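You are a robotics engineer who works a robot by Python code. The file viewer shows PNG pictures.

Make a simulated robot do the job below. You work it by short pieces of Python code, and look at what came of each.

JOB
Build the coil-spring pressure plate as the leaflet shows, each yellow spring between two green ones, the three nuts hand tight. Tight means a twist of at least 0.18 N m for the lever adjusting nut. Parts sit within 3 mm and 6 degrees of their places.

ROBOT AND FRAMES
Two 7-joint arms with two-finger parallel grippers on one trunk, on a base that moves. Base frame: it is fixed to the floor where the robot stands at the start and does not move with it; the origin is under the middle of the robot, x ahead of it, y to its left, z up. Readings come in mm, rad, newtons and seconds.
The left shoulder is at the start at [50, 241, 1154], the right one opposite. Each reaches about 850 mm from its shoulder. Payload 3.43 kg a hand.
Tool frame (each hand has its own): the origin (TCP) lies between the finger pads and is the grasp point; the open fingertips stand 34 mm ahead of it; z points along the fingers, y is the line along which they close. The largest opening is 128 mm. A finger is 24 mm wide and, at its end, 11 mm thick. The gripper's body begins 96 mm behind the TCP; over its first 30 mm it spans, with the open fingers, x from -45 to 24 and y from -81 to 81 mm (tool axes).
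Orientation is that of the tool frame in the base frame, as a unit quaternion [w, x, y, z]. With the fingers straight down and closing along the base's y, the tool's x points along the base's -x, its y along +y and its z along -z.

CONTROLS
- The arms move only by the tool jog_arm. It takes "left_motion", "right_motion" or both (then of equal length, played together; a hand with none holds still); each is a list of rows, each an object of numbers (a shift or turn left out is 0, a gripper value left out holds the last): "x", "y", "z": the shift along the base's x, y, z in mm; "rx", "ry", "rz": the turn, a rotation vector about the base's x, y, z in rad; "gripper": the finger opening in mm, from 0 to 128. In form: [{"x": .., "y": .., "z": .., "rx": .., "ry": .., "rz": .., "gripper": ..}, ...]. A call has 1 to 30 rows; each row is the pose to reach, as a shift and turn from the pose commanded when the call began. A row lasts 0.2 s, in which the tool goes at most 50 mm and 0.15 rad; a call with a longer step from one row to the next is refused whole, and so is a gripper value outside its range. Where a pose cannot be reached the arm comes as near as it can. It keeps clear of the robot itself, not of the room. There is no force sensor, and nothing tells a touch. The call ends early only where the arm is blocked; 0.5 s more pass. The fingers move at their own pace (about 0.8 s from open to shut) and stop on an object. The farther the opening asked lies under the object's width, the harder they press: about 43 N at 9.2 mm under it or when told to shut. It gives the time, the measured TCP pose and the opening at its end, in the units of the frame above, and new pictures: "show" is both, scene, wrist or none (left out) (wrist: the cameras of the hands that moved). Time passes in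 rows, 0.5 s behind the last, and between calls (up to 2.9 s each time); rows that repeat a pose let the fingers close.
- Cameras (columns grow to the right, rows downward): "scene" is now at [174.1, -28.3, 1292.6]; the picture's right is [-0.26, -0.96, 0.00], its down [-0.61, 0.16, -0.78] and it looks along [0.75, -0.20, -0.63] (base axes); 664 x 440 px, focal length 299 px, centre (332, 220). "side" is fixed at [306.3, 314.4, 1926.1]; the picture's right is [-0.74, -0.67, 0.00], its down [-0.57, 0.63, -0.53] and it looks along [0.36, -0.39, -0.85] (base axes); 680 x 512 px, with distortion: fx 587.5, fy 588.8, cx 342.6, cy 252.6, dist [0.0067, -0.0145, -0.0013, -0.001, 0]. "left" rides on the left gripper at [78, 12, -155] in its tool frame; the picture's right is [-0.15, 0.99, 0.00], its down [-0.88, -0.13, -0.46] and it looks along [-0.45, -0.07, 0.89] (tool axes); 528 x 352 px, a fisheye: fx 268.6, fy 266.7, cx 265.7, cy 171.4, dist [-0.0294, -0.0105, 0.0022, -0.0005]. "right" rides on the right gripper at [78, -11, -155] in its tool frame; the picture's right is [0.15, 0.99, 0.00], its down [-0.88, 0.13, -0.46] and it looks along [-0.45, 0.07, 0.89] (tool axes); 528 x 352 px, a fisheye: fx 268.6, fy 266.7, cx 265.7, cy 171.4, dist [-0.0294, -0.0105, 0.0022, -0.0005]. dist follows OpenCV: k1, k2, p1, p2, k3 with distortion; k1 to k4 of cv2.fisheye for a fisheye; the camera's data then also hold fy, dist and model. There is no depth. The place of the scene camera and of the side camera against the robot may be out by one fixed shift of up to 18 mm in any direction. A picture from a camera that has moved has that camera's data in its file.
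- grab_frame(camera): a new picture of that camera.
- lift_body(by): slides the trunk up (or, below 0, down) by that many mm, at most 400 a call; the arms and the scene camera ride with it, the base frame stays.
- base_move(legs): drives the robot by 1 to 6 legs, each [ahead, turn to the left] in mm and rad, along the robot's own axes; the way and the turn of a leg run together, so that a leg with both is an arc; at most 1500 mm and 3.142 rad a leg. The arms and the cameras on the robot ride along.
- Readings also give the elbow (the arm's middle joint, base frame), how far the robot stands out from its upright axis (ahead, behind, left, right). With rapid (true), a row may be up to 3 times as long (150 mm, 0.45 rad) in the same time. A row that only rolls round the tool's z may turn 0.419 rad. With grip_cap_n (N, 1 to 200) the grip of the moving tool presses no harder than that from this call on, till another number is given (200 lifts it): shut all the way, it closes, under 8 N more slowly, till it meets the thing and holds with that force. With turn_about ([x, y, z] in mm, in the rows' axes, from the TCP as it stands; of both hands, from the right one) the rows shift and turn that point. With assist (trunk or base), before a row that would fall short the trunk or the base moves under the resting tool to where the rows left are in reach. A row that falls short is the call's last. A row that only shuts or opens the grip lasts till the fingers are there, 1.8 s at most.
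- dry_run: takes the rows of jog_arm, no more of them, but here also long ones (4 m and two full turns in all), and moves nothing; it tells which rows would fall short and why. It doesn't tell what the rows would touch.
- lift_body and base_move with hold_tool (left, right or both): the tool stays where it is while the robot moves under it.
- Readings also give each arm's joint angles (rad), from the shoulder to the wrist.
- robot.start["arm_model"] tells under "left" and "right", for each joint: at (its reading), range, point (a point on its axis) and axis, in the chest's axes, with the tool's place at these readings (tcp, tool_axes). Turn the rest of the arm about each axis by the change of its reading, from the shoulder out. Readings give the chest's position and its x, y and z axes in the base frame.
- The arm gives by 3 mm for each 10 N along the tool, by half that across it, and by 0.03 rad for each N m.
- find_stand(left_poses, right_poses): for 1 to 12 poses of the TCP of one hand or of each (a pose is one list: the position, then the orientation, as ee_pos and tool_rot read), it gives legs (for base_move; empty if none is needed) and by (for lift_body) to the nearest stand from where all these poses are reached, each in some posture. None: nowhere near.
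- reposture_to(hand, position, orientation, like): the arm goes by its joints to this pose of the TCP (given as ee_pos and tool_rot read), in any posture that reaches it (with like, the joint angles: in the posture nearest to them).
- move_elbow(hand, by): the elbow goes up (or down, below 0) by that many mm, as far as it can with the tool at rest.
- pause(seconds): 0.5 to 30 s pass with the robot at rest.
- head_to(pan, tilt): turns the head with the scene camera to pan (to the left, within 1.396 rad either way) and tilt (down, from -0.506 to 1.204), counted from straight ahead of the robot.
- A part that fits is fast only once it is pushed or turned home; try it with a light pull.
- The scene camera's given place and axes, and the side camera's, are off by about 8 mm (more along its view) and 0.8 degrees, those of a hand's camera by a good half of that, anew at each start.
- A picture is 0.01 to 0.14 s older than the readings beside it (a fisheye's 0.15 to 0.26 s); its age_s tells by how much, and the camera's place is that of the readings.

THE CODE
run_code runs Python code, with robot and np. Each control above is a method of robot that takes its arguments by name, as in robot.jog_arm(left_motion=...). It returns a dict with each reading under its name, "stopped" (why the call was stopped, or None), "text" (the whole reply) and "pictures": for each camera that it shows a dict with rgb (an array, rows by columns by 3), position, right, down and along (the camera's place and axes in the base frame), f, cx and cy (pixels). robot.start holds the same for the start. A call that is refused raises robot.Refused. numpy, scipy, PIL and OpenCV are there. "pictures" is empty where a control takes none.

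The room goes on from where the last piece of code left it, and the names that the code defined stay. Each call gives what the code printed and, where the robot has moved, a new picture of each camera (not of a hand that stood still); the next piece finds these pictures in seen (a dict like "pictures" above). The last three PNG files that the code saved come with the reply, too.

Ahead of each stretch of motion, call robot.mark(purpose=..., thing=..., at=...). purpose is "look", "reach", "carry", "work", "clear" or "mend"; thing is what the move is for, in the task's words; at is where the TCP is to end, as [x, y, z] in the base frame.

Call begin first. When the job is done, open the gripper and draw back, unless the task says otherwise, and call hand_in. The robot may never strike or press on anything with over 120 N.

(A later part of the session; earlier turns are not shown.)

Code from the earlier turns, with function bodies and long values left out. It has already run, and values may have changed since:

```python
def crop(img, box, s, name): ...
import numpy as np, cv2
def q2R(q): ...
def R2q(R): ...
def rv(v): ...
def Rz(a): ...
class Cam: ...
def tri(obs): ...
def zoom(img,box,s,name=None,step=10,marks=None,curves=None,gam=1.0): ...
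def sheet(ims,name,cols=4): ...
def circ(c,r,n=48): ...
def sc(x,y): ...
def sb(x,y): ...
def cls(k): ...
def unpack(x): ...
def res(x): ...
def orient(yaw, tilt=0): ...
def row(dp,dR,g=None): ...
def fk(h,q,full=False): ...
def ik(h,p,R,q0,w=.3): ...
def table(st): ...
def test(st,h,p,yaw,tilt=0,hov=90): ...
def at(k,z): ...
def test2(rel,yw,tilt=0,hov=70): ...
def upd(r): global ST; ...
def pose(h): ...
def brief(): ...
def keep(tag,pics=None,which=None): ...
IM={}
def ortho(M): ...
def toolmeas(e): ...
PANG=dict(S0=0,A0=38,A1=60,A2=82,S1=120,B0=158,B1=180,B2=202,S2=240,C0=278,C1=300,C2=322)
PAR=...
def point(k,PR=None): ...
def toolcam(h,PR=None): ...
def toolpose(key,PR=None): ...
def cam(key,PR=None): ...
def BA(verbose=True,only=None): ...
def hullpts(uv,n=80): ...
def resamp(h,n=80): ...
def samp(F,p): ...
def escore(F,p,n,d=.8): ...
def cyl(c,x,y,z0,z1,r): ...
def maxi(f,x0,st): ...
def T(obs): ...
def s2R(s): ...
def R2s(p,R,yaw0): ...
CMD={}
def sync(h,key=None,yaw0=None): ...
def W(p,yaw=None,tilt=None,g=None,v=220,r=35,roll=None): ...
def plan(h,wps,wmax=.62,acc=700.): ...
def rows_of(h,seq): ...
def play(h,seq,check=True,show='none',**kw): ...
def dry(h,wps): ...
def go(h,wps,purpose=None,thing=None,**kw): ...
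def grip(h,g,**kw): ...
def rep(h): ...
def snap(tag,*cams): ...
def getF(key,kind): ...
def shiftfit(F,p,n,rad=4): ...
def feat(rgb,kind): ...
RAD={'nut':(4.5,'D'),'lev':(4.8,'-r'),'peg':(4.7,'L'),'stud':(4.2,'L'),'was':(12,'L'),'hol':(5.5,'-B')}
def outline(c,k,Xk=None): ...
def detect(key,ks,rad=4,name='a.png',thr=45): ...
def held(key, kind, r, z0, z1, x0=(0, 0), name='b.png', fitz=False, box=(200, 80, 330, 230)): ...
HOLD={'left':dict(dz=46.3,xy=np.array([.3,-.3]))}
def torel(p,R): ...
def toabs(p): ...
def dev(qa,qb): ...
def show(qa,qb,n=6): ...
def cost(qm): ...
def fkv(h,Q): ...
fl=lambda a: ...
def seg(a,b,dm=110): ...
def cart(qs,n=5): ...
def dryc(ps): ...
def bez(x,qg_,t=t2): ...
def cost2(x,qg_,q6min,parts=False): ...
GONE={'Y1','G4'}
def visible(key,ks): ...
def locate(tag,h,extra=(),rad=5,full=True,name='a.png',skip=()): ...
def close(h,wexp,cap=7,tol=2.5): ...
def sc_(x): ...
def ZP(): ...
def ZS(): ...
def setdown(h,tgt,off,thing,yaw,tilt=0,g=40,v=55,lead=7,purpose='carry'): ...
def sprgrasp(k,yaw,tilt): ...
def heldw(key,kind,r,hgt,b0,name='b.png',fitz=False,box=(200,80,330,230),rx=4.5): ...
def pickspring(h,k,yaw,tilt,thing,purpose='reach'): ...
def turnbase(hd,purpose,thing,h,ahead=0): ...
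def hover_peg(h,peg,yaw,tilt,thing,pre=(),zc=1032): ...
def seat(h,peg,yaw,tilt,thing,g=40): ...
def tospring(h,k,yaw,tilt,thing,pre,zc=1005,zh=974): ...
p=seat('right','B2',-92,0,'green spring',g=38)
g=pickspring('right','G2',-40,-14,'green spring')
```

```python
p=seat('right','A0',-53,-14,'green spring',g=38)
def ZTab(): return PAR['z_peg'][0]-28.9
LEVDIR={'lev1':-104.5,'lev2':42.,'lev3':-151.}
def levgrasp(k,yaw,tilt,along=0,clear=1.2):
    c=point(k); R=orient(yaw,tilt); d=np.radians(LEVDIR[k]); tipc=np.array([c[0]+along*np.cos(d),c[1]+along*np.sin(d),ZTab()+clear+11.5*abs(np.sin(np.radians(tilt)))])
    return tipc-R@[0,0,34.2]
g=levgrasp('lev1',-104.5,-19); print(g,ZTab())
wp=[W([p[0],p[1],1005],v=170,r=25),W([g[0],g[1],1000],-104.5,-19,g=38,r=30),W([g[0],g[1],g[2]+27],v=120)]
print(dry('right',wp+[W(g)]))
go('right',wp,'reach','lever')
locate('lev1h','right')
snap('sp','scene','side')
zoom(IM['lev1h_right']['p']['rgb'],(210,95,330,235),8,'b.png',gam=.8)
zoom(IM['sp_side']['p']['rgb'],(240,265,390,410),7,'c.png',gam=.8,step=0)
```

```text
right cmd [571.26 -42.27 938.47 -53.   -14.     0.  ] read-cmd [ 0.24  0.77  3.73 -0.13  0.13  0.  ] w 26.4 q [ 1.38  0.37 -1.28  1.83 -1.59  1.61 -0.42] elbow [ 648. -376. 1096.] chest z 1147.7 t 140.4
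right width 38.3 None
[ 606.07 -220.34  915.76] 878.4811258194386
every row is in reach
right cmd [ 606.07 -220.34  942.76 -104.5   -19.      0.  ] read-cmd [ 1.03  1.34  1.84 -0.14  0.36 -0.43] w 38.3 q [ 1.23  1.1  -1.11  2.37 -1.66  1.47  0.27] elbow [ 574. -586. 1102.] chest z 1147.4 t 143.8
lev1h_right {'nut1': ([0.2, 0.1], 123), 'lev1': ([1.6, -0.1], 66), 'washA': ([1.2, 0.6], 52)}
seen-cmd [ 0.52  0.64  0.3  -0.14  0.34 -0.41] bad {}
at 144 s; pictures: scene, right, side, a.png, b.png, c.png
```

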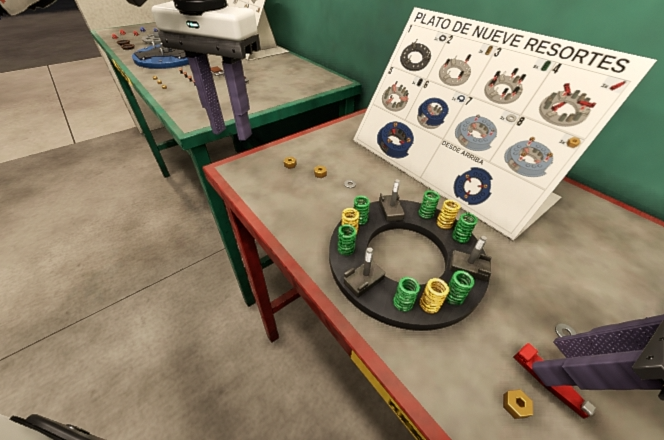

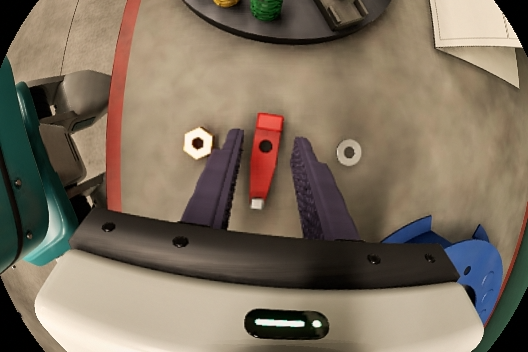

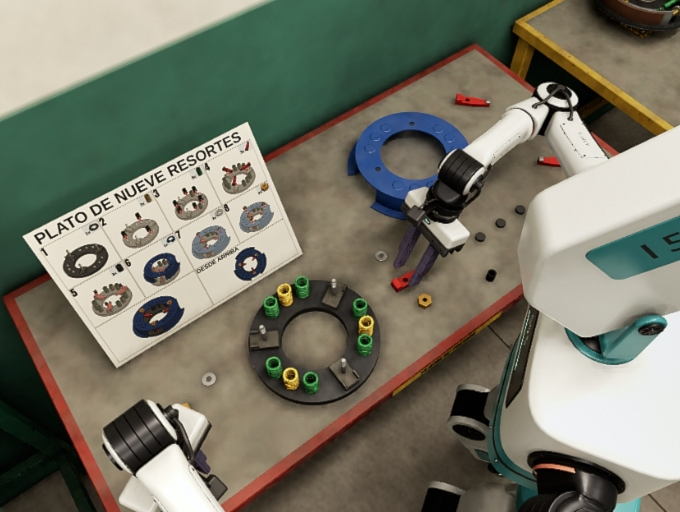

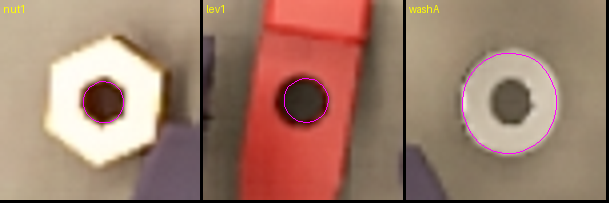

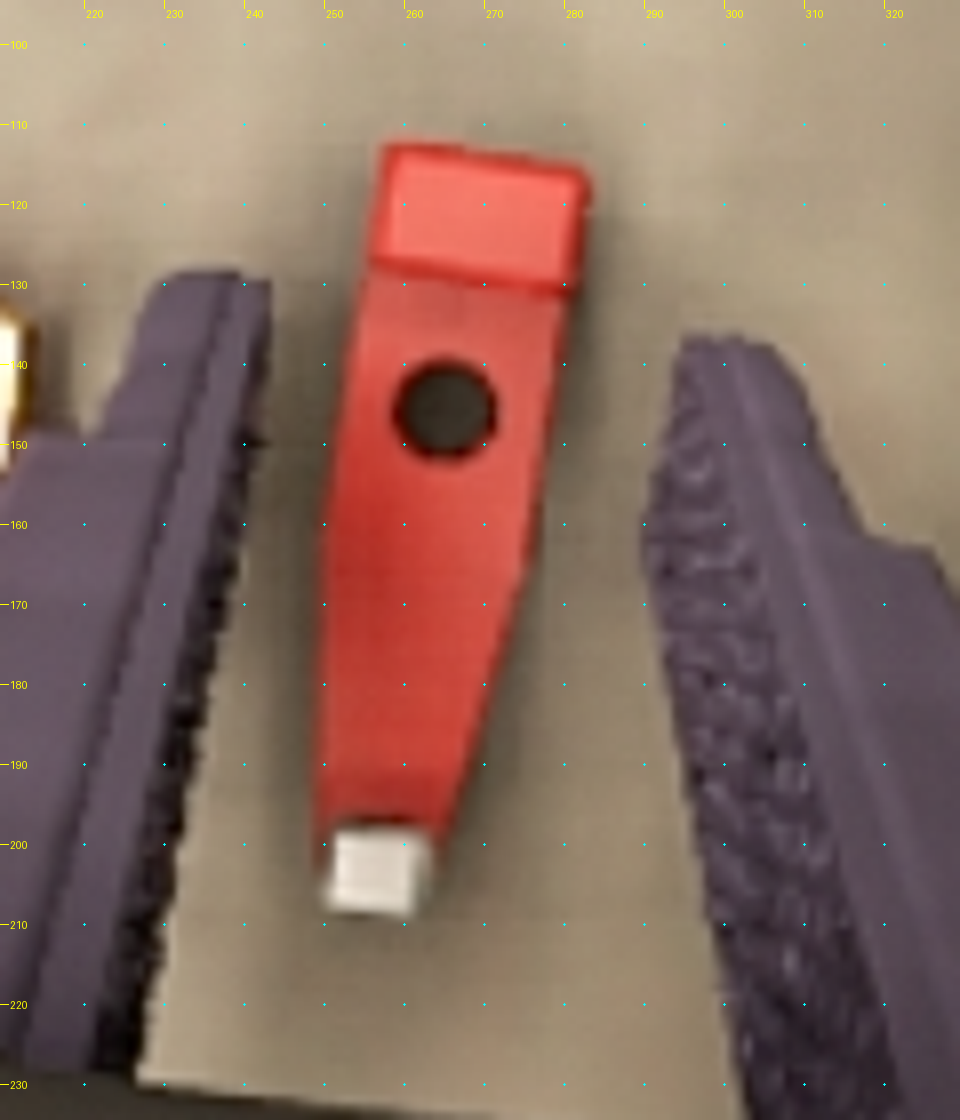

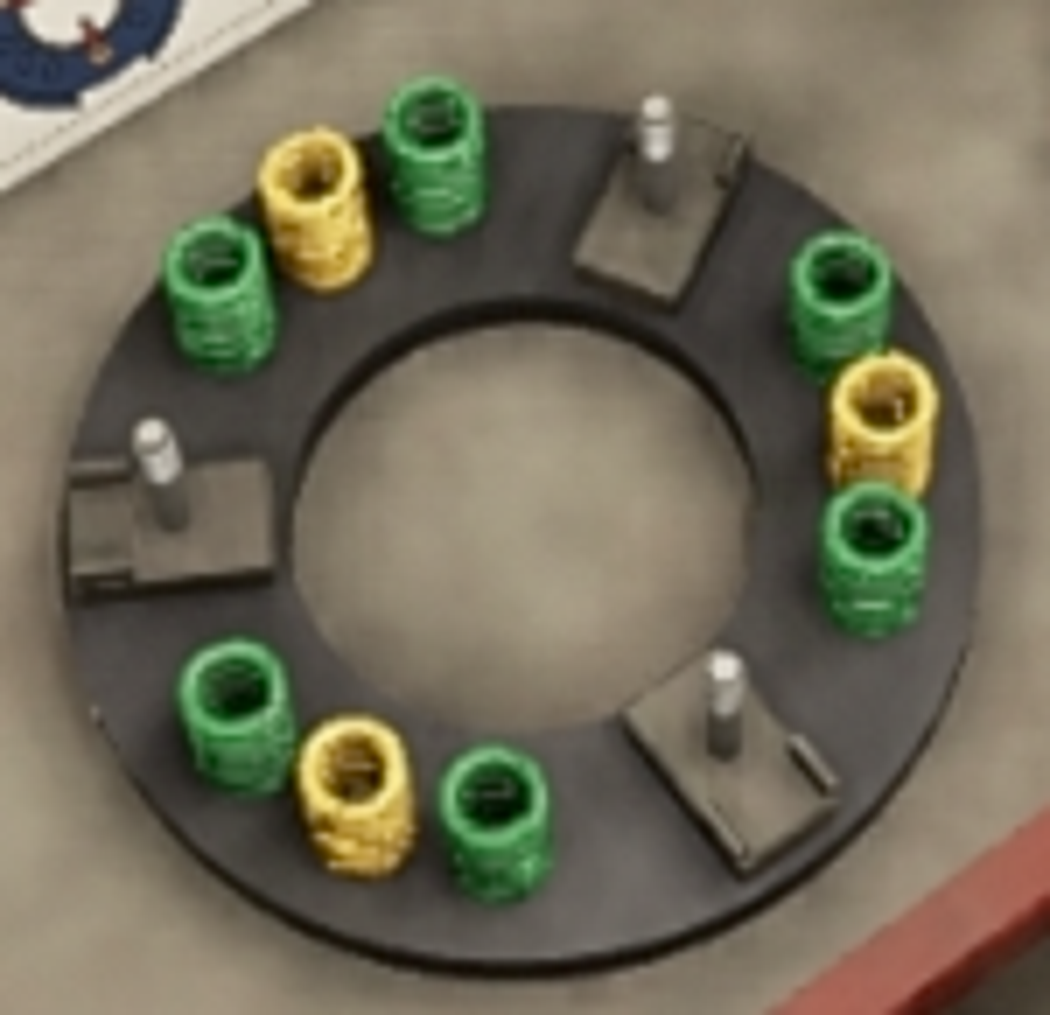

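```python
_cls=cls
def cls(k):
    if k[:2] in('Gp','Yp'): return 'psp'
    return _cls(k)
_outline=outline
def outline(c,k,Xk=None):
    if cls(k)=='psp':
        p=point(k); return hullpts(cyl(c,p[0],p[1],p[2]-44.3,p[2],13.6 if k[0]=='G' else 14.1)),k[0]
    return _outline(c,k,Xk)
RAD['lev']=(5.5,'-r'); RAD['was']=(12.3,'L')
PS=[('Y' if g[1]=='1' else 'G')+'p'+g for g in PANG if g[0]!='S']
PAR['z_psp']=np.array([ZP()+44.5])
for k in PS: PAR['x_'+k]=point(k[2:])[:2].copy()
detect('sp_side',PS+['nut2','nut3','washC','K1','disk1'],rad=3,name=None)
detect('sp_scene',PS+['nut1','nut2','nut3','washC'],rad=3,name=None)
o=dict(IM['A0p_right']['obs']); detect('A0p_right',['GpC2','YpC1','GpC0','S0','nut2','nut3','washC'],rad=5,name=None)
detect('B2p_right',['GpC2','YpC1','GpC0','S0','S2','A0'],rad=4,name=None)
detect('B0p_right',['GpC2','YpC1','GpC0','S0','S2','A0','B2'],rad=4,name=None)
detect('C2p_right',['YpC1','GpC0','YpB1','B0','B2','S1','S2'],rad=4,name=None,thr=38)
detect('lev1h_right',['nut1','lev1','washA'],name=None)
BA(1); print(PAR['z_psp']-ZP())
for k in PS: print(k,(point(k)-point(k[2:]))[:2],end=' ')
def fitlever(key,h0,d0,name='a.png',box=(215,100,325,225),rad=5):
    c=cam(key); z=h0[2]
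    p,n=resamp(c.proj(circ(h0,5.5,32))[:-1],60); sh,s=shiftfit(getF(key,'-r'),p,n,rad); H=c.onz(c.proj(h0)+sh,z)
    def sq(H,d):
        e=np.array([np.cos(np.radians(d)),np.sin(np.radians(d)),0]); f=np.array([-e[1],e[0],0]); return H+e*51+[0,0,2.8],e,f
    t0,e,f=sq(H,d0); p2,n2=resamp(c.proj([t0+a*4.5*e+b*5*f for a,b in((1,1),(1,-1),(-1,-1),(-1,1))]),60)
    sh2,s2=shiftfit(-getF(key,'R'),p2,n2,rad); Tp=c.onz(c.proj(t0)+sh2,t0[2]); d=np.degrees(np.arctan2(*(Tp-H)[1::-1])); d+=360*round((d0-d)/360)
    _,e,f=sq(H,d); poly=[H+a*e+b*f for a,b in((-26,11),(15,11),(56,6),(56,-6),(15,-11),(-26,-11),(-26,11))]
    if name: zoom(IM[key]['p']['rgb'],box,7,name,curves=[np.vstack([p,p[:1]])+sh,np.vstack([p2,p2[:1]])+sh2,c.proj(poly)],gam=.8)
    print('hole',H,'dir',round(d,1),'len',np.linalg.norm((Tp-H)[:2]).round(1),round(s),round(s2)); return H,d
sync('right','lev1h_right'); print()
H,d=fitlever('lev1h_right',point('lev1'),LEVDIR['lev1'])
```

```text
sp_side {'GpA0': ([-0.9, -0.4], 66), 'YpA1': ([1.2, -1.0], 45), 'GpA2': ([-0.6, -1.2], 64), 'GpB0': ([-0.7, 0.3], 65), 'YpB1': ([1.7, 0.7], 42), 'GpB2': ([1.8, -0.9], 66), 'GpC0': ([-1.0, 0.2], 56), 'YpC1': ([-1.3, -0.2], 45), 'GpC2': ([-0.5, -0.4], 67), '!nut2': ([0.2, 3.5], 1), 'nut3': ([1.2, 2.7], 48), 'washC': ([0.4, 0.1], 53), 'K1': ([0.1, 0.1], 79), 'disk1': ([-0.0, 0.1], 57)}
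sp_scene {'GpA0': ([1.0, -1.3], 66), 'YpA1': ([1.5, -1.4], 32), 'GpA2': ([2.1, -1.8], 58), 'GpB0': ([-0.7, -1.5], 76), 'YpB1': ([-1.1, -0.0], 52), 'GpB2': ([0.3, -0.5], 84), 'GpC0': ([0.2, -1.0], 64), '!YpC1': ([1.3, -3.5], 30), 'GpC2': ([-0.5, -1.3], 72), 'nut1': ([-0.2, -0.9], 91), 'nut2': ([-0.1, -0.3], 79), 'nut3': ([-0.0, -0.2], 78), '!washC': ([-0.2, -0.2], 34)}
A0p_right {'GpC2': ([1.5, -0.6], 88), 'YpC1': ([2.0, 0.4], 36), 'GpC0': ([1.6, -0.3], 85), 'S0': ([0.1, 0.1], 65), 'nut2': ([1.0, 0.2], 106), 'nut3': ([1.1, 0.2], 107), 'washC': ([0.9, 0.3], 61)}
B2p_right {'GpC2': ([-1.0, -0.4], 65), 'YpC1': ([-1.6, -0.0], 53), 'GpC0': ([-2.1, -1.1], 93), 'S0': ([-0.1, 0.3], 75), 'S2': ([-0.0, -0.1], 57), 'A0': ([0.1, -0.0], 110)}
B0p_right {'GpC2': ([-0.9, -0.8], 80), 'YpC1': ([-1.5, -0.4], 58), 'GpC0': ([-1.7, -0.9], 90), 'S0': ([-0.0, -0.0], 86), 'S2': ([-0.1, -0.1], 67), 'A0': ([0.1, -0.0], 121), 'B2': ([-0.0, 0.1], 97)}
C2p_right {'YpC1': ([-0.4, 0.2], 66), 'GpC0': ([-0.8, -0.2], 82), 'YpB1': ([0.2, 0.9], 54), 'B0': ([-0.1, -0.0], 86), 'B2': ([-0.0, -0.0], 89), 'S1': ([0.3, -0.1], 41), 'S2': ([0.4, 0.1], 42)}
lev1h_right {'nut1': ([-0.4, -0.1], 125), 'lev1': ([-0.5, -0.0], 98), 'washA': ([0.2, 0.2], 63)}
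rms 0.81 986
geo [97.929, 92.001, 22.018] sd [0.1  0.12 0.03]
m_left [4.46 4.06 1.74] [ 3.06 -9.52  1.38] sd [0.29 0.47 0.74] [1.51 0.93 0.84]
m_right [-0.46  2.87 -3.38] [-1.01 -2.99  4.68] sd [0.24 0.38 0.69] [1.03 0.72 0.64]
m_scene [-5.21  6.78  0.35] [16.37 14.09 -7.56] sd [1.42 2.96 2.84] [1.3  1.17 0.97]
m_side [-0.46 -4.32 -0.94] [-2.72 -3.49 -0.95] sd [2.08 2.42 3.6 ] [1.39 1.5  0.84]
plate [655.384, 6.597, 2.946] sd [0.24 0.24 0.  ]
shift [-2.32, -6.965, -3.245] sd [1.41 1.41 3.9 ]
tip [11.609, 34.323, 64.795] sd [0.16 0.7  0.24]
{'z_blk': (898.8, 0.8), 'z_dis': (883.6, 0.8), 'z_hol': (927.5, 1.1), 'z_lev': (887.8, 0.8), 'z_nut': (891.5, 0.8), 'z_peg': (907.4, 0.7), 'z_psp': (941.1, 0.8), 'z_spr': (923.5, 0.8), 'z_stud': (965.4, 0.7), 'z_was': (880.0, 0.8)}
s_scene {'S1': [-0.3, -1.1], 'S2': [-0.1, -1.0], 'washC': [1.3, -0.7]}
s_left {'Y2': [-1.2, -0.4]}
sp_side {'YpA1': [-1.0, -0.0], 'GpC0': [1.0, -0.0], 'YpC1': [1.3, 0.0], 'nut3': [-1.0, -2.7]}
[46.18]
GpA0 [ 0.88 -0.27] YpA1 [ 0.56 -1.33] GpA2 [ 2.21 -1.21] GpB0 [-0.11  1.61] YpB1 [-2.81  0.46] GpB2 [-1.85 -1.87] GpC0 [-0.9   0.55] YpC1 [-0.4   0.06] GpC2 [-0.11  0.49] 
hole [ 608.78 -209.52  887.79] dir -105.6 len 50.9 98 40
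at 144 s; pictures: a.png
```

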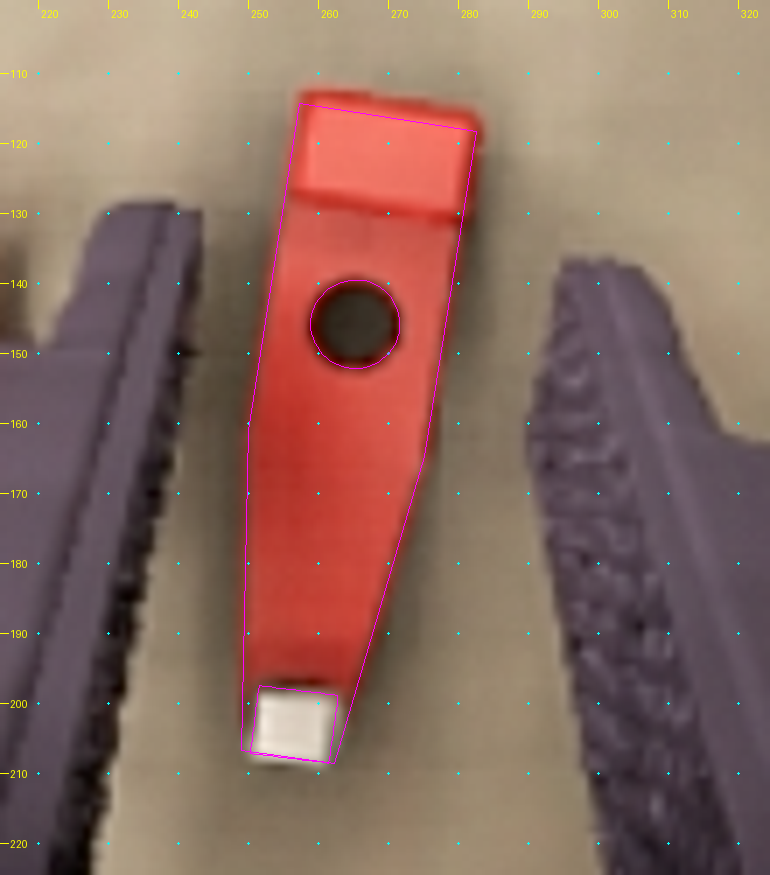

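```python
IM['sp_side']['obs'].pop('nut3')
def ZP(): return PAR['z_peg'][0]-11
def STUD(i): return point('S%d'%i)
def INW(i): a=np.degrees(PAR['plate'][2])+120*i+180; return a
def picklever(k,key,H,d,yaw,tilt=-19):
    LEVDIR[k]=d; PAR['x_'+k]=H[:2].copy(); g=levgrasp(k,yaw,tilt,along=LEVAL)
    go('right',[W([g[0],g[1],CMD['right'][2]-8],yaw,tilt,v=70,r=4),W(g,v=55)],'reach','lever')
    key=locate(k+'g','right',extra=PS,full=False,name=None); pt,Rt=toolpose(key)
    print('tip corner above table',(pt+Rt@[-11.5,0,34.2])[2]-ZTab(),'hole - tipcentre',point(k)-(pt+Rt@[0,0,34.2]))
    if k not in IM[key]['obs']: raise RuntimeError('lever not seen')
    close('right',21.5,cap=15); GONE.add(k); off=Rt.T@(point(k)-pt); off[1]=0; HOLD['right']=dict(off=off); print('off',off); return CMD['right'][:3].copy()
def hover_stud(i,yaw,tilt,thing,pre,gap,thick,zc=1035,h='right'):
    off=HOLD[h]['off']; ph=STUD(i)+[0,0,gap+thick]-orient(yaw,tilt)@off
    go(h,list(pre)+[W([ph[0],ph[1],max(zc,ph[2]+10)],yaw,tilt,r=25),W(ph,v=100)],'carry',thing)
    return locate('st%d_%d'%(i,len(IM)),h,extra=PS+['S0','S1','S2'],skip=['S%d'%i])
LEVAL=1
g=picklever('lev1','lev1h_right',H,d,d)
yaw=INW(0)-360; print(yaw)
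key=hover_stud(0,yaw,-19,'lever',[W([g[0],g[1],1025],v=180,r=50)],7,9)
pt,Rt=toolpose(key); H,d=fitlever(key,pt+Rt@HOLD['right']['off'],yaw,name='b.png'); print('hole-stud',H-STUD(0),'in tool',Rt.T@(H-pt), cam(key).proj(STUD(0)))
```

```text
right cmd [ 605.51 -221.21  915.8  -105.62  -19.      0.  ] read-cmd [-0.21 -0.19  0.4   0.12  0.22  0.4 ] w 38.3 q [ 1.16  1.11 -1.15  2.39 -1.76  1.42  0.29] elbow [ 573. -589. 1093.] chest z 1147.4 t 144.8
lev1g_right {'nut1': ([-1.0, 0.4], 114), 'lev1': ([-0.8, 0.7], 87), 'washA': ([-0.1, 0.6], 70)}
seen-cmd [ 0.42 -0.79 -0.15  0.17  0.23  0.36] bad {}
tip corner above table 1.0535844049296657 hole - tipcentre [-0.29  1.93  4.51]
right width 21.5 None
off [ 3.14  0.   30.49]
-11.17996317180723
right cmd [ 577.78   21.94 1009.25  -11.18  -19.      0.  ] read-cmd [ 1.92  1.36  0.95 -0.24 -0.31 -0.08] w 21.5 q [ 1.58  0.07 -1.31  1.28 -1.31  1.75 -1.31] elbow [ 634. -283. 1158.] chest z 1150.3 t 150.6
st0_44_right {'K1': ([0.6, -0.8], 92), 'disk1': ([0.1, -0.6], 70), 'nut1': ([-0.0, -0.7], 129), 'GpA0': ([0.4, -0.7], 89), 'YpA1': ([0.9, -1.6], 56)}
seen-cmd [ 2.1   0.57  0.71 -0.23 -0.22 -0.02] bad {}
hole [566.68  25.1  982.2 ] dir -11.5 len 50.9 35 39
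hole-stud [ 1.66  0.65 16.68] in tool [ 3.57 -0.06 30.64] [265.64 141.52]
at 151 s; pictures: scene, right, side, a.png, b.png
```

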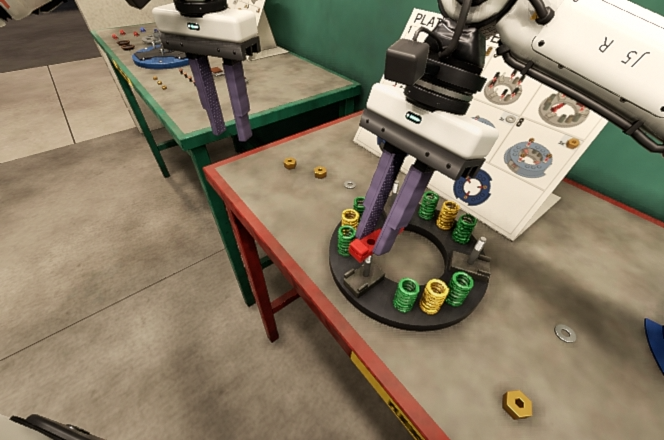

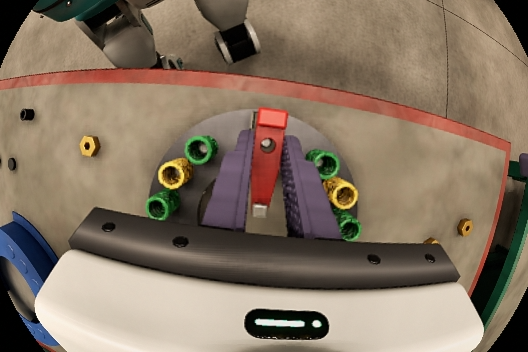

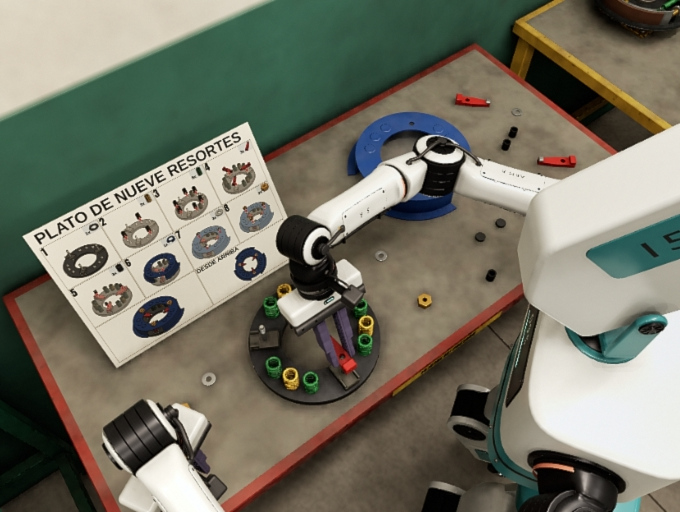

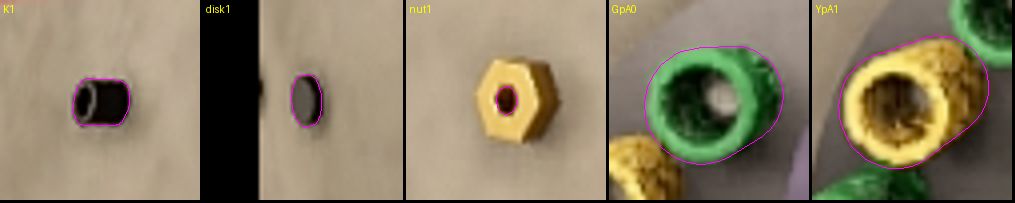

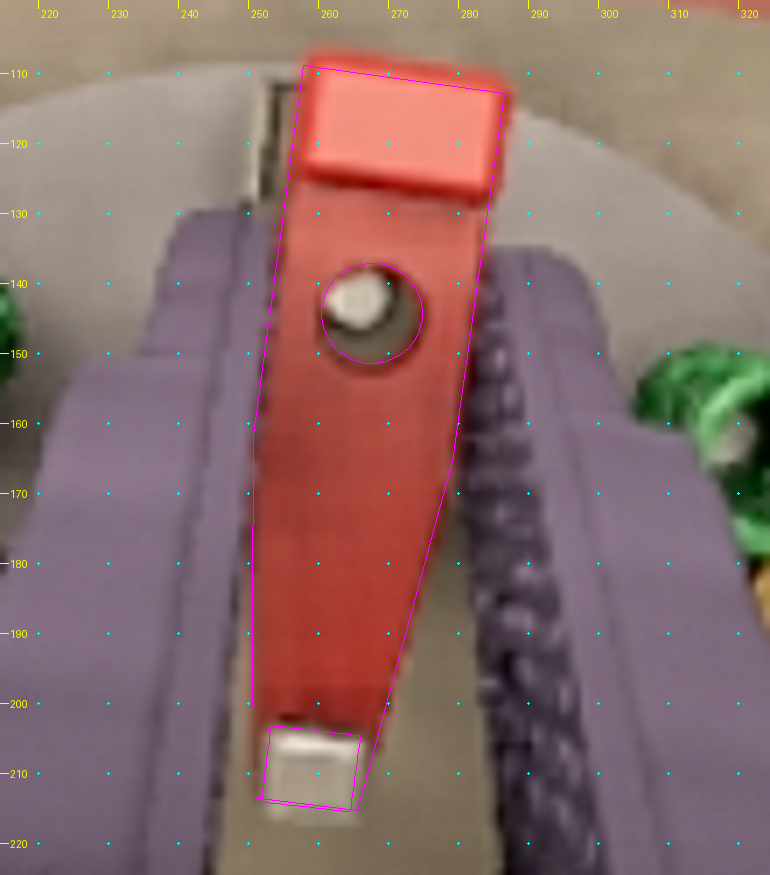

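```python
def ZPAD(): return ZTab()+32.2
def lower_lever(i,key,H,d,yaw,studuv=None,tilt=-19):
    c=cam(key); S_=STUD(i) if studuv is None else c.onz(studuv,STUD(i)[2]); dxy=(S_-H)[:2]; s=CMD['right']; dd=(INW(i)-d+180)%360-180
    print('shift',dxy,'turn',dd)
    pt,Rt=toolpose(key); off=Rt.T@(H-pt); yw=s[3]+dd; R=orient(yw,tilt)
    p=np.array([S_[0],S_[1],ZPAD()+9.3])-R@off
    go('right',[W([p[0],p[1],s[2]-3],yw,tilt,v=25,r=1),W([p[0],p[1],s[2]-18],v=35,r=1),W(p,v=60)],'carry','lever')
    key=locate('lv%d_%d'%(i,len(IM)),'right',extra=PS+['S0','S1','S2'],skip=['S%d'%i],name=None,full=False); pt,Rt=toolpose(key)
    Hh=pt+Rt@off; print('hole by hand',Hh-STUD(i),'above pad',Hh[2]-9-ZPAD())
    zoom(IM[key]['p']['rgb'],(215,90,325,225),6,'b.png',gam=.8)
    snap('chk','scene'); u=cam('chk_scene').proj(STUD(i)-[0,0,35]); zoom(IM['chk_scene']['p']['rgb'],(u[0]-50,u[1]-45,u[0]+50,u[1]+45),8,'c.png',gam=.7,step=0)
    return CMD['right'][:3].copy()
Hc=cam(key).onz((267.6,145.),H[2])
p=lower_lever(0,key,Hc,d,yaw,studuv=(265.5,142.1))
```

```text
shift [-1.73 -0.73] turn 0.2770634346582028
right cmd [578.05  21.85 947.92 -11.13 -19.     0.  ] read-cmd [-1.65 -0.65  2.88  0.22 -0.2   0.13] w 21.5 q [ 1.48  0.1  -1.37  1.33 -1.38  1.67 -1.33] elbow [ 633. -290. 1126.] chest z 1150.5 t 152.4
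lv0_45_right {'nut1': ([-0.2, -0.8], 129), 'GpA0': ([-0.0, -1.5], 83), 'YpA1': ([0.4, -0.3], 48), 'YpC1': ([0.9, 0.1], 45), 'GpC2': ([0.6, -0.6], 82)}
seen-cmd [-0.58 -0.75  2.14  0.21 -0.17  0.14] bad {}
hole by hand [ -0.18  -0.85 -43.23] above pad 2.476972317798527
at 152 s; pictures: scene, right, side, b.png, c.png
```

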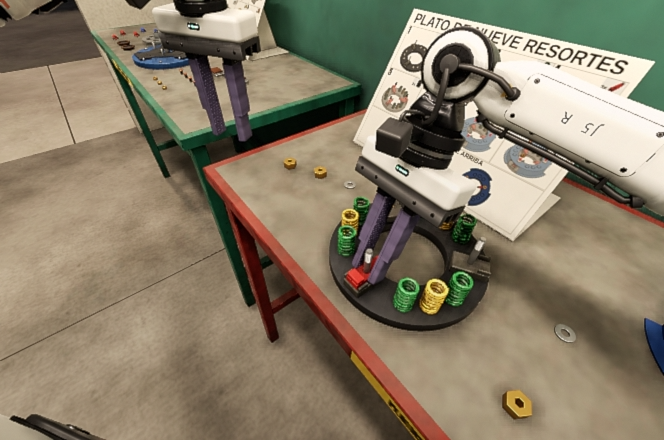

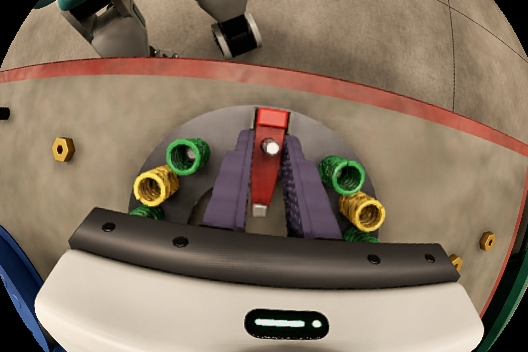

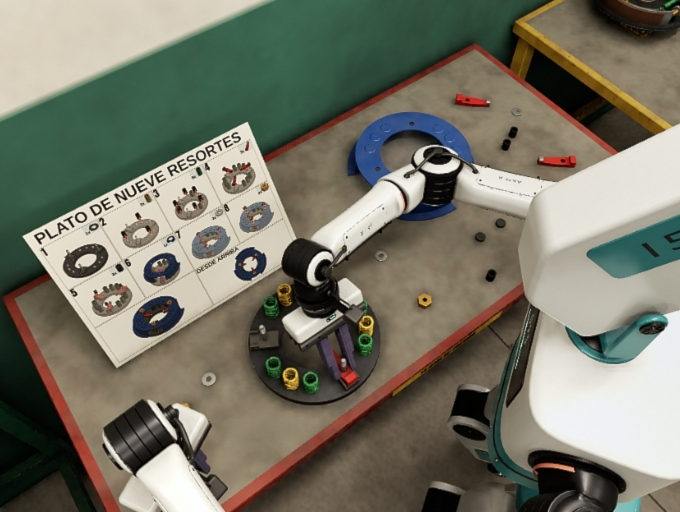

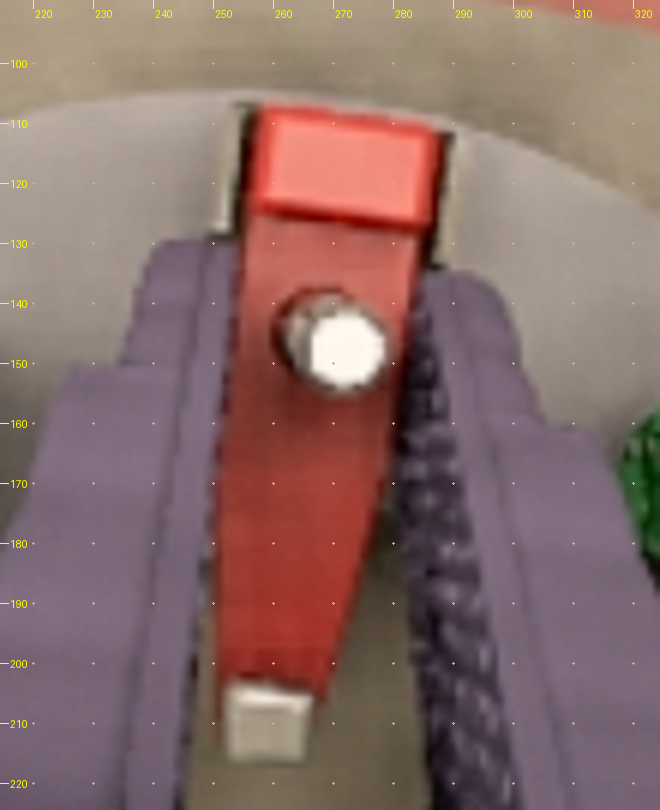

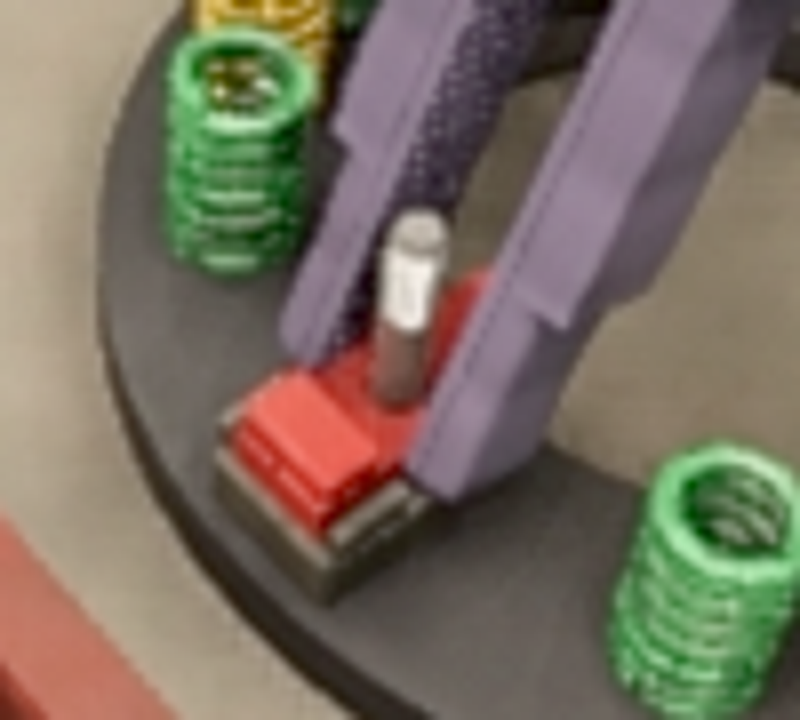

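```python
def ZPAD(): return ZTab()+34
def release(h,g,thing):
    robot.mark(purpose='clear',thing=thing,at=fl(CMD[h][:3])); grip(h,g)
def tolever(k,yaw,pre,zc=1000):
    g=levgrasp(k,yaw,-19,along=LEVAL); wp=list(pre)+[W([g[0],g[1],zc],yaw,-19,g=36,r=35),W([g[0],g[1],g[2]+27],v=120)]
    t=dry('right',wp+[W(g)])
    if 'every' not in t: raise RuntimeError(t)
    go('right',wp,'reach','lever'); key=locate(k+'h','right',extra=PS)
    return key,*fitlever(key,point(k),LEVDIR[k],name='b.png',box=(205,70,325,225))
release('right',33,'lever')
LEVAL=2
key,H,d=tolever('lev2',-138,[W([p[0],p[1],1030],v=170,r=20),W([615,-380,1020],-85,r=120)],zc=990)
```

```text
right width 32.5 None
right cmd [ 531.52 -704.8   942.89 -138.    -19.      0.  ] read-cmd [ 0.08  0.8  -2.89 -0.21  0.03 -0.28] w 35.6 q [ 1.58  2.5  -1.53  1.88 -1.28  1.44 -1.  ] elbow [ 188. -660. 1148.] chest z 1153.2 t 158.0
lev2h_right {'K2': ([-0.0, 0.9], 85), 'K3': ([-0.4, 0.4], 82), 'disk3': ([1.5, 0.3], 61), 'lev2': ([0.1, -1.2], 97), 'lev3': ([-0.8, 0.6], 107), '!washB': ([-0.9, -0.2], 37)}
seen-cmd [-0.02  0.14 -0.06 -0.23 -0.07 -0.34] bad {}
hole [ 538.46 -698.18  887.95] dir 39.3 len 50.3 97 40
at 158 s; pictures: scene, right, side, a.png, b.png
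```

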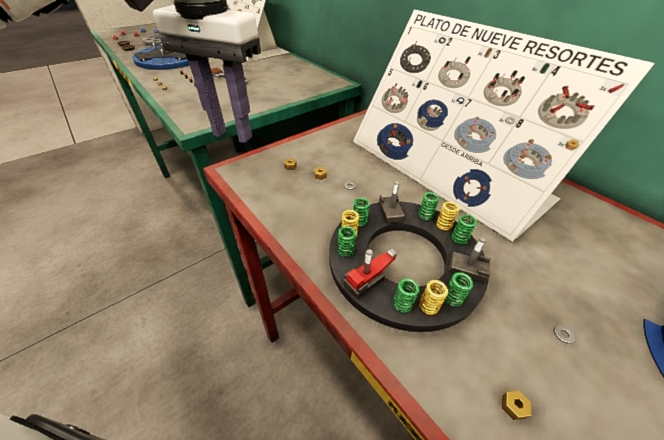

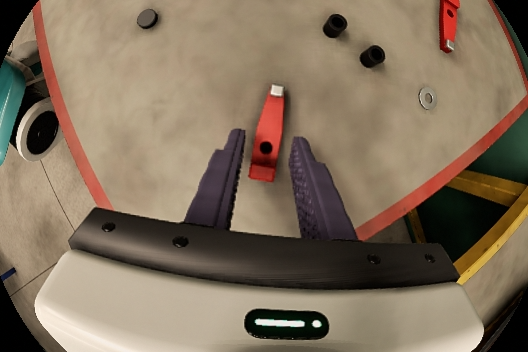

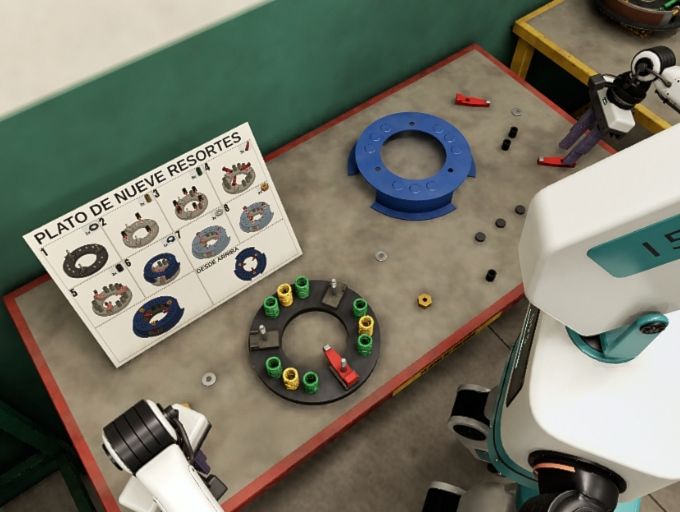

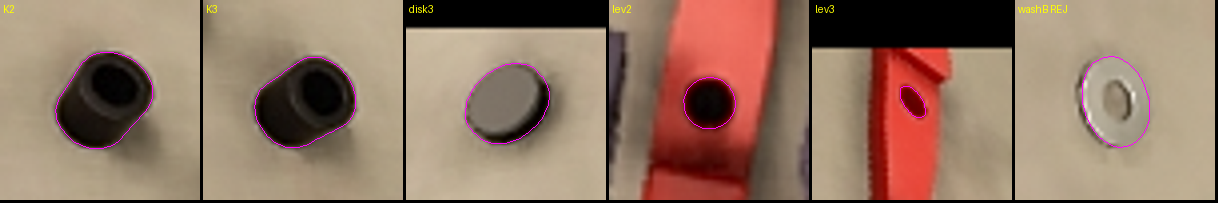

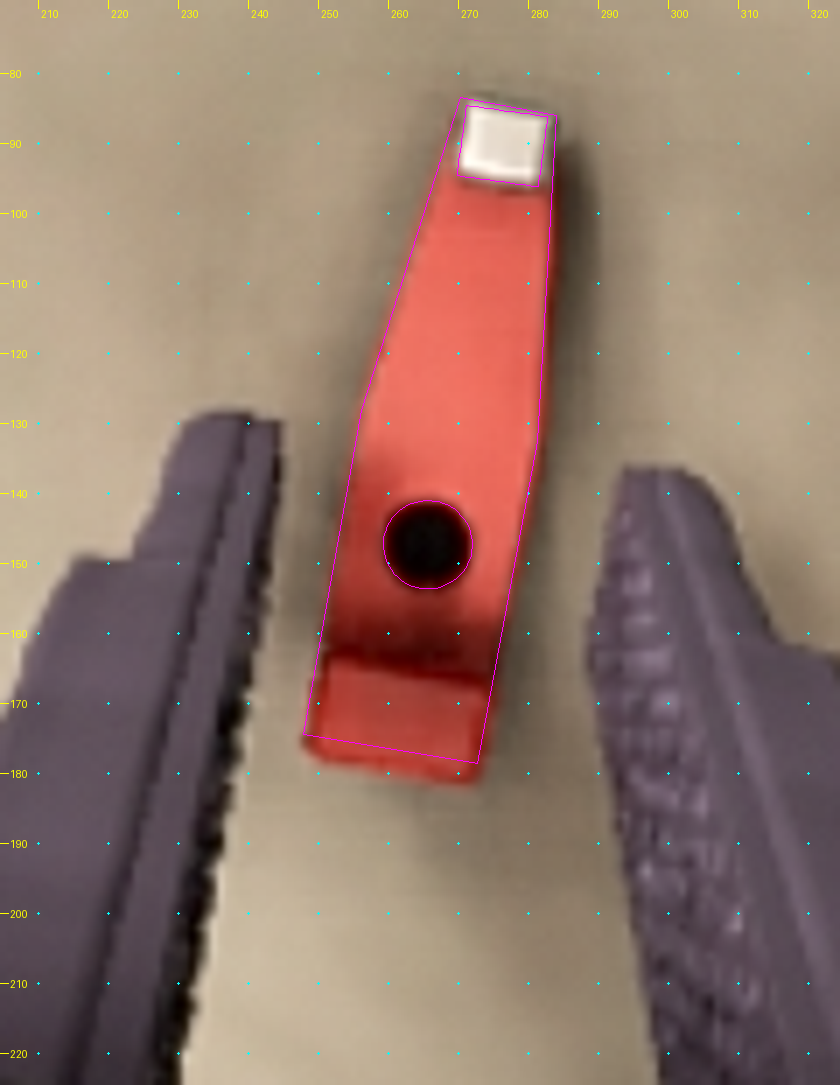

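```python
LEVAL=4
g=picklever('lev2',key,H,d,d-180)
yaw=INW(1)-360-180; print(yaw,INW(1))
key=hover_stud(1,yaw,-19,'lever',[W([g[0]+3,g[1]+3,1005],v=180,r=50)],7,9)
pt,Rt=toolpose(key); H,d=fitlever(key,pt+Rt@HOLD['right']['off'],yaw+180,name='b.png',box=(205,65,325,200)); print('hole-stud',H-STUD(1),'in tool',Rt.T@(H-pt), cam(key).proj(STUD(1)),cam(key).proj(H))
```

```text
right cmd [ 532.94 -702.71  915.99 -140.66  -19.      0.  ] read-cmd [ 1.46  0.51  0.41 -0.07  0.03  0.29] w 35.7 q [ 1.59  2.51 -1.61  1.91 -1.33  1.35 -0.96] elbow [ 188. -657. 1143.] chest z 1153.3 t 158.9
lev2g_right {'K3': ([0.6, -0.3], 76), 'disk3': ([-0.8, -0.9], 53), 'lev2': ([-0.2, -0.2], 72), '!washB': ([0.6, -0.1], 40)}
seen-cmd [ 0.22  0.16 -0.4  -0.03  0.06  0.22] bad {}
tip corner above table 0.8031445890944724 hole - tipcentre [-3.37 -2.57  4.71]
right width 21.8 None
off [-2.48  0.   28.37]
-71.16671659751961 468.8332834024804
right cmd [ 687.17  -86.98 1009.27  -71.17  -19.      0.  ] read-cmd [-1.17  3.38 -0.57  0.09  0.29 -0.35] w 21.5 q [ 1.46  0.56 -1.16  1.64 -1.49  1.64 -0.45] elbow [ 648. -430. 1127.] chest z 1148.9 t 164.7
st1_49_right {'nut1': ([0.1, -0.1], 132), 'GpA0': ([-0.0, -1.6], 83), 'YpA1': ([0.2, -2.8], 59), 'GpA2': ([-1.5, -2.3], 90), 'GpB0': ([1.6, 0.5], 64), 'YpB1': ([3.0, -0.1], 44), 'GpB2': ([2.7, -0.6], 85), 'S2': ([2.0, -0.8], 50)}
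seen-cmd [-1.7   1.45 -2.88  0.16  0.27 -0.37] bad {'YpA1': [-0.0, 1.4]}
hole [683.85 -79.33 978.72] dir 110.3 len 51.1 50 38
hole-stud [-1.12  1.12 12.9 ] in tool [-2.84  0.67 28.25] [267.3 153.7] [267.41 153.14]
at 165 s; pictures: scene, right, side, a.png, b.png
```

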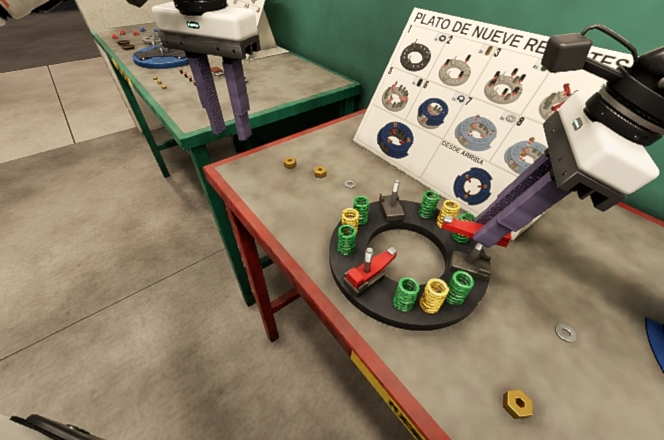

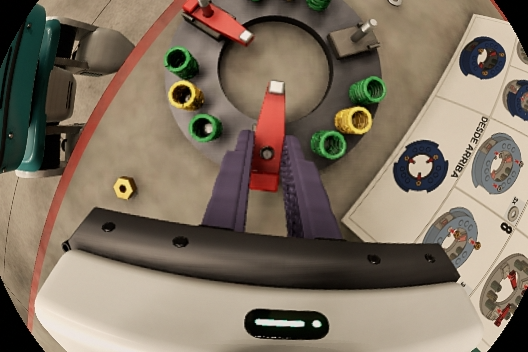

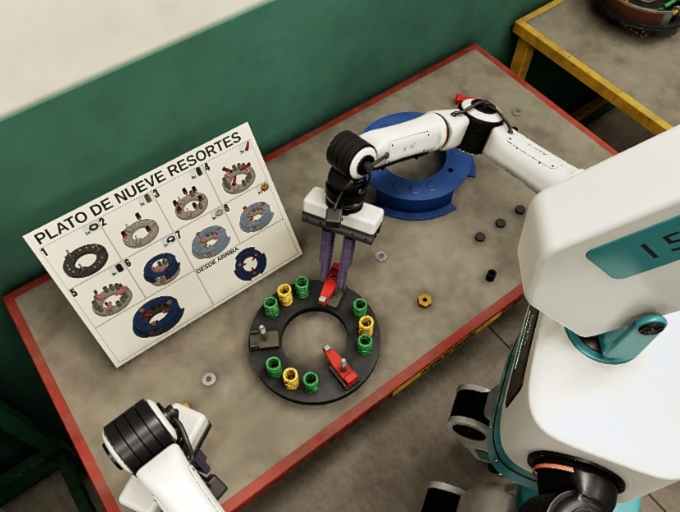

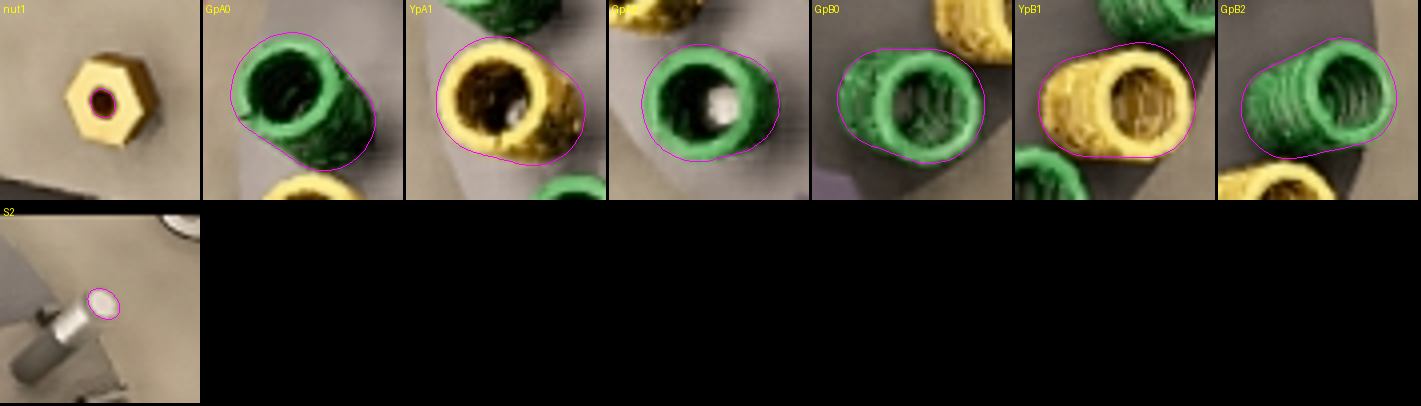

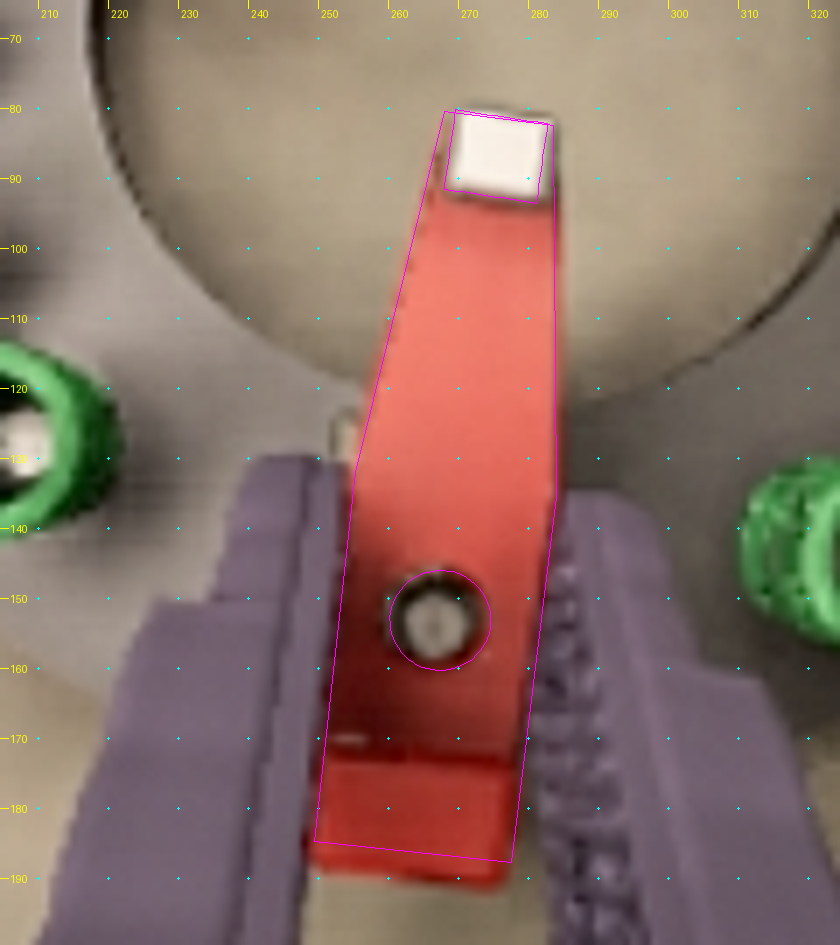

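```python
Hc=cam(key).onz((267.,153.1),H[2])
p=lower_lever(1,key,Hc,d-.4,yaw,studuv=(266.7,153.5))
```

```text
shift [ 0.91 -1.08] turn -1.0652949917764545
right cmd [686.13 -86.82 949.83 -72.07 -19.     0.  ] read-cmd [ 0.47 -1.28  1.47 -0.01 -0.1   0.63] w 21.5 q [ 1.36  0.6  -1.2   1.7  -1.58  1.53 -0.46] elbow [ 643. -444. 1100.] chest z 1148.9 t 166.2
lv1_50_right {'GpA0': ([-0.2, -0.0], 67), 'YpA1': ([-0.4, -2.1], 50), 'GpA2': ([-1.6, -1.1], 77), 'GpB0': ([-0.4, 0.9], 84), 'YpB1': ([0.4, 0.9], 51), 'GpB2': ([0.2, -0.0], 88)}
seen-cmd [ 1.46 -0.8   0.91  0.1  -0.12  0.54] bad {'YpA1': [-0.1, 1.8], 'GpA2': [0.9, 1.0]}
hole by hand [  1.18  -0.74 -42.71] above pad 1.2264280120259627
at 166 s; pictures: scene, right, side, b.png, c.png
```

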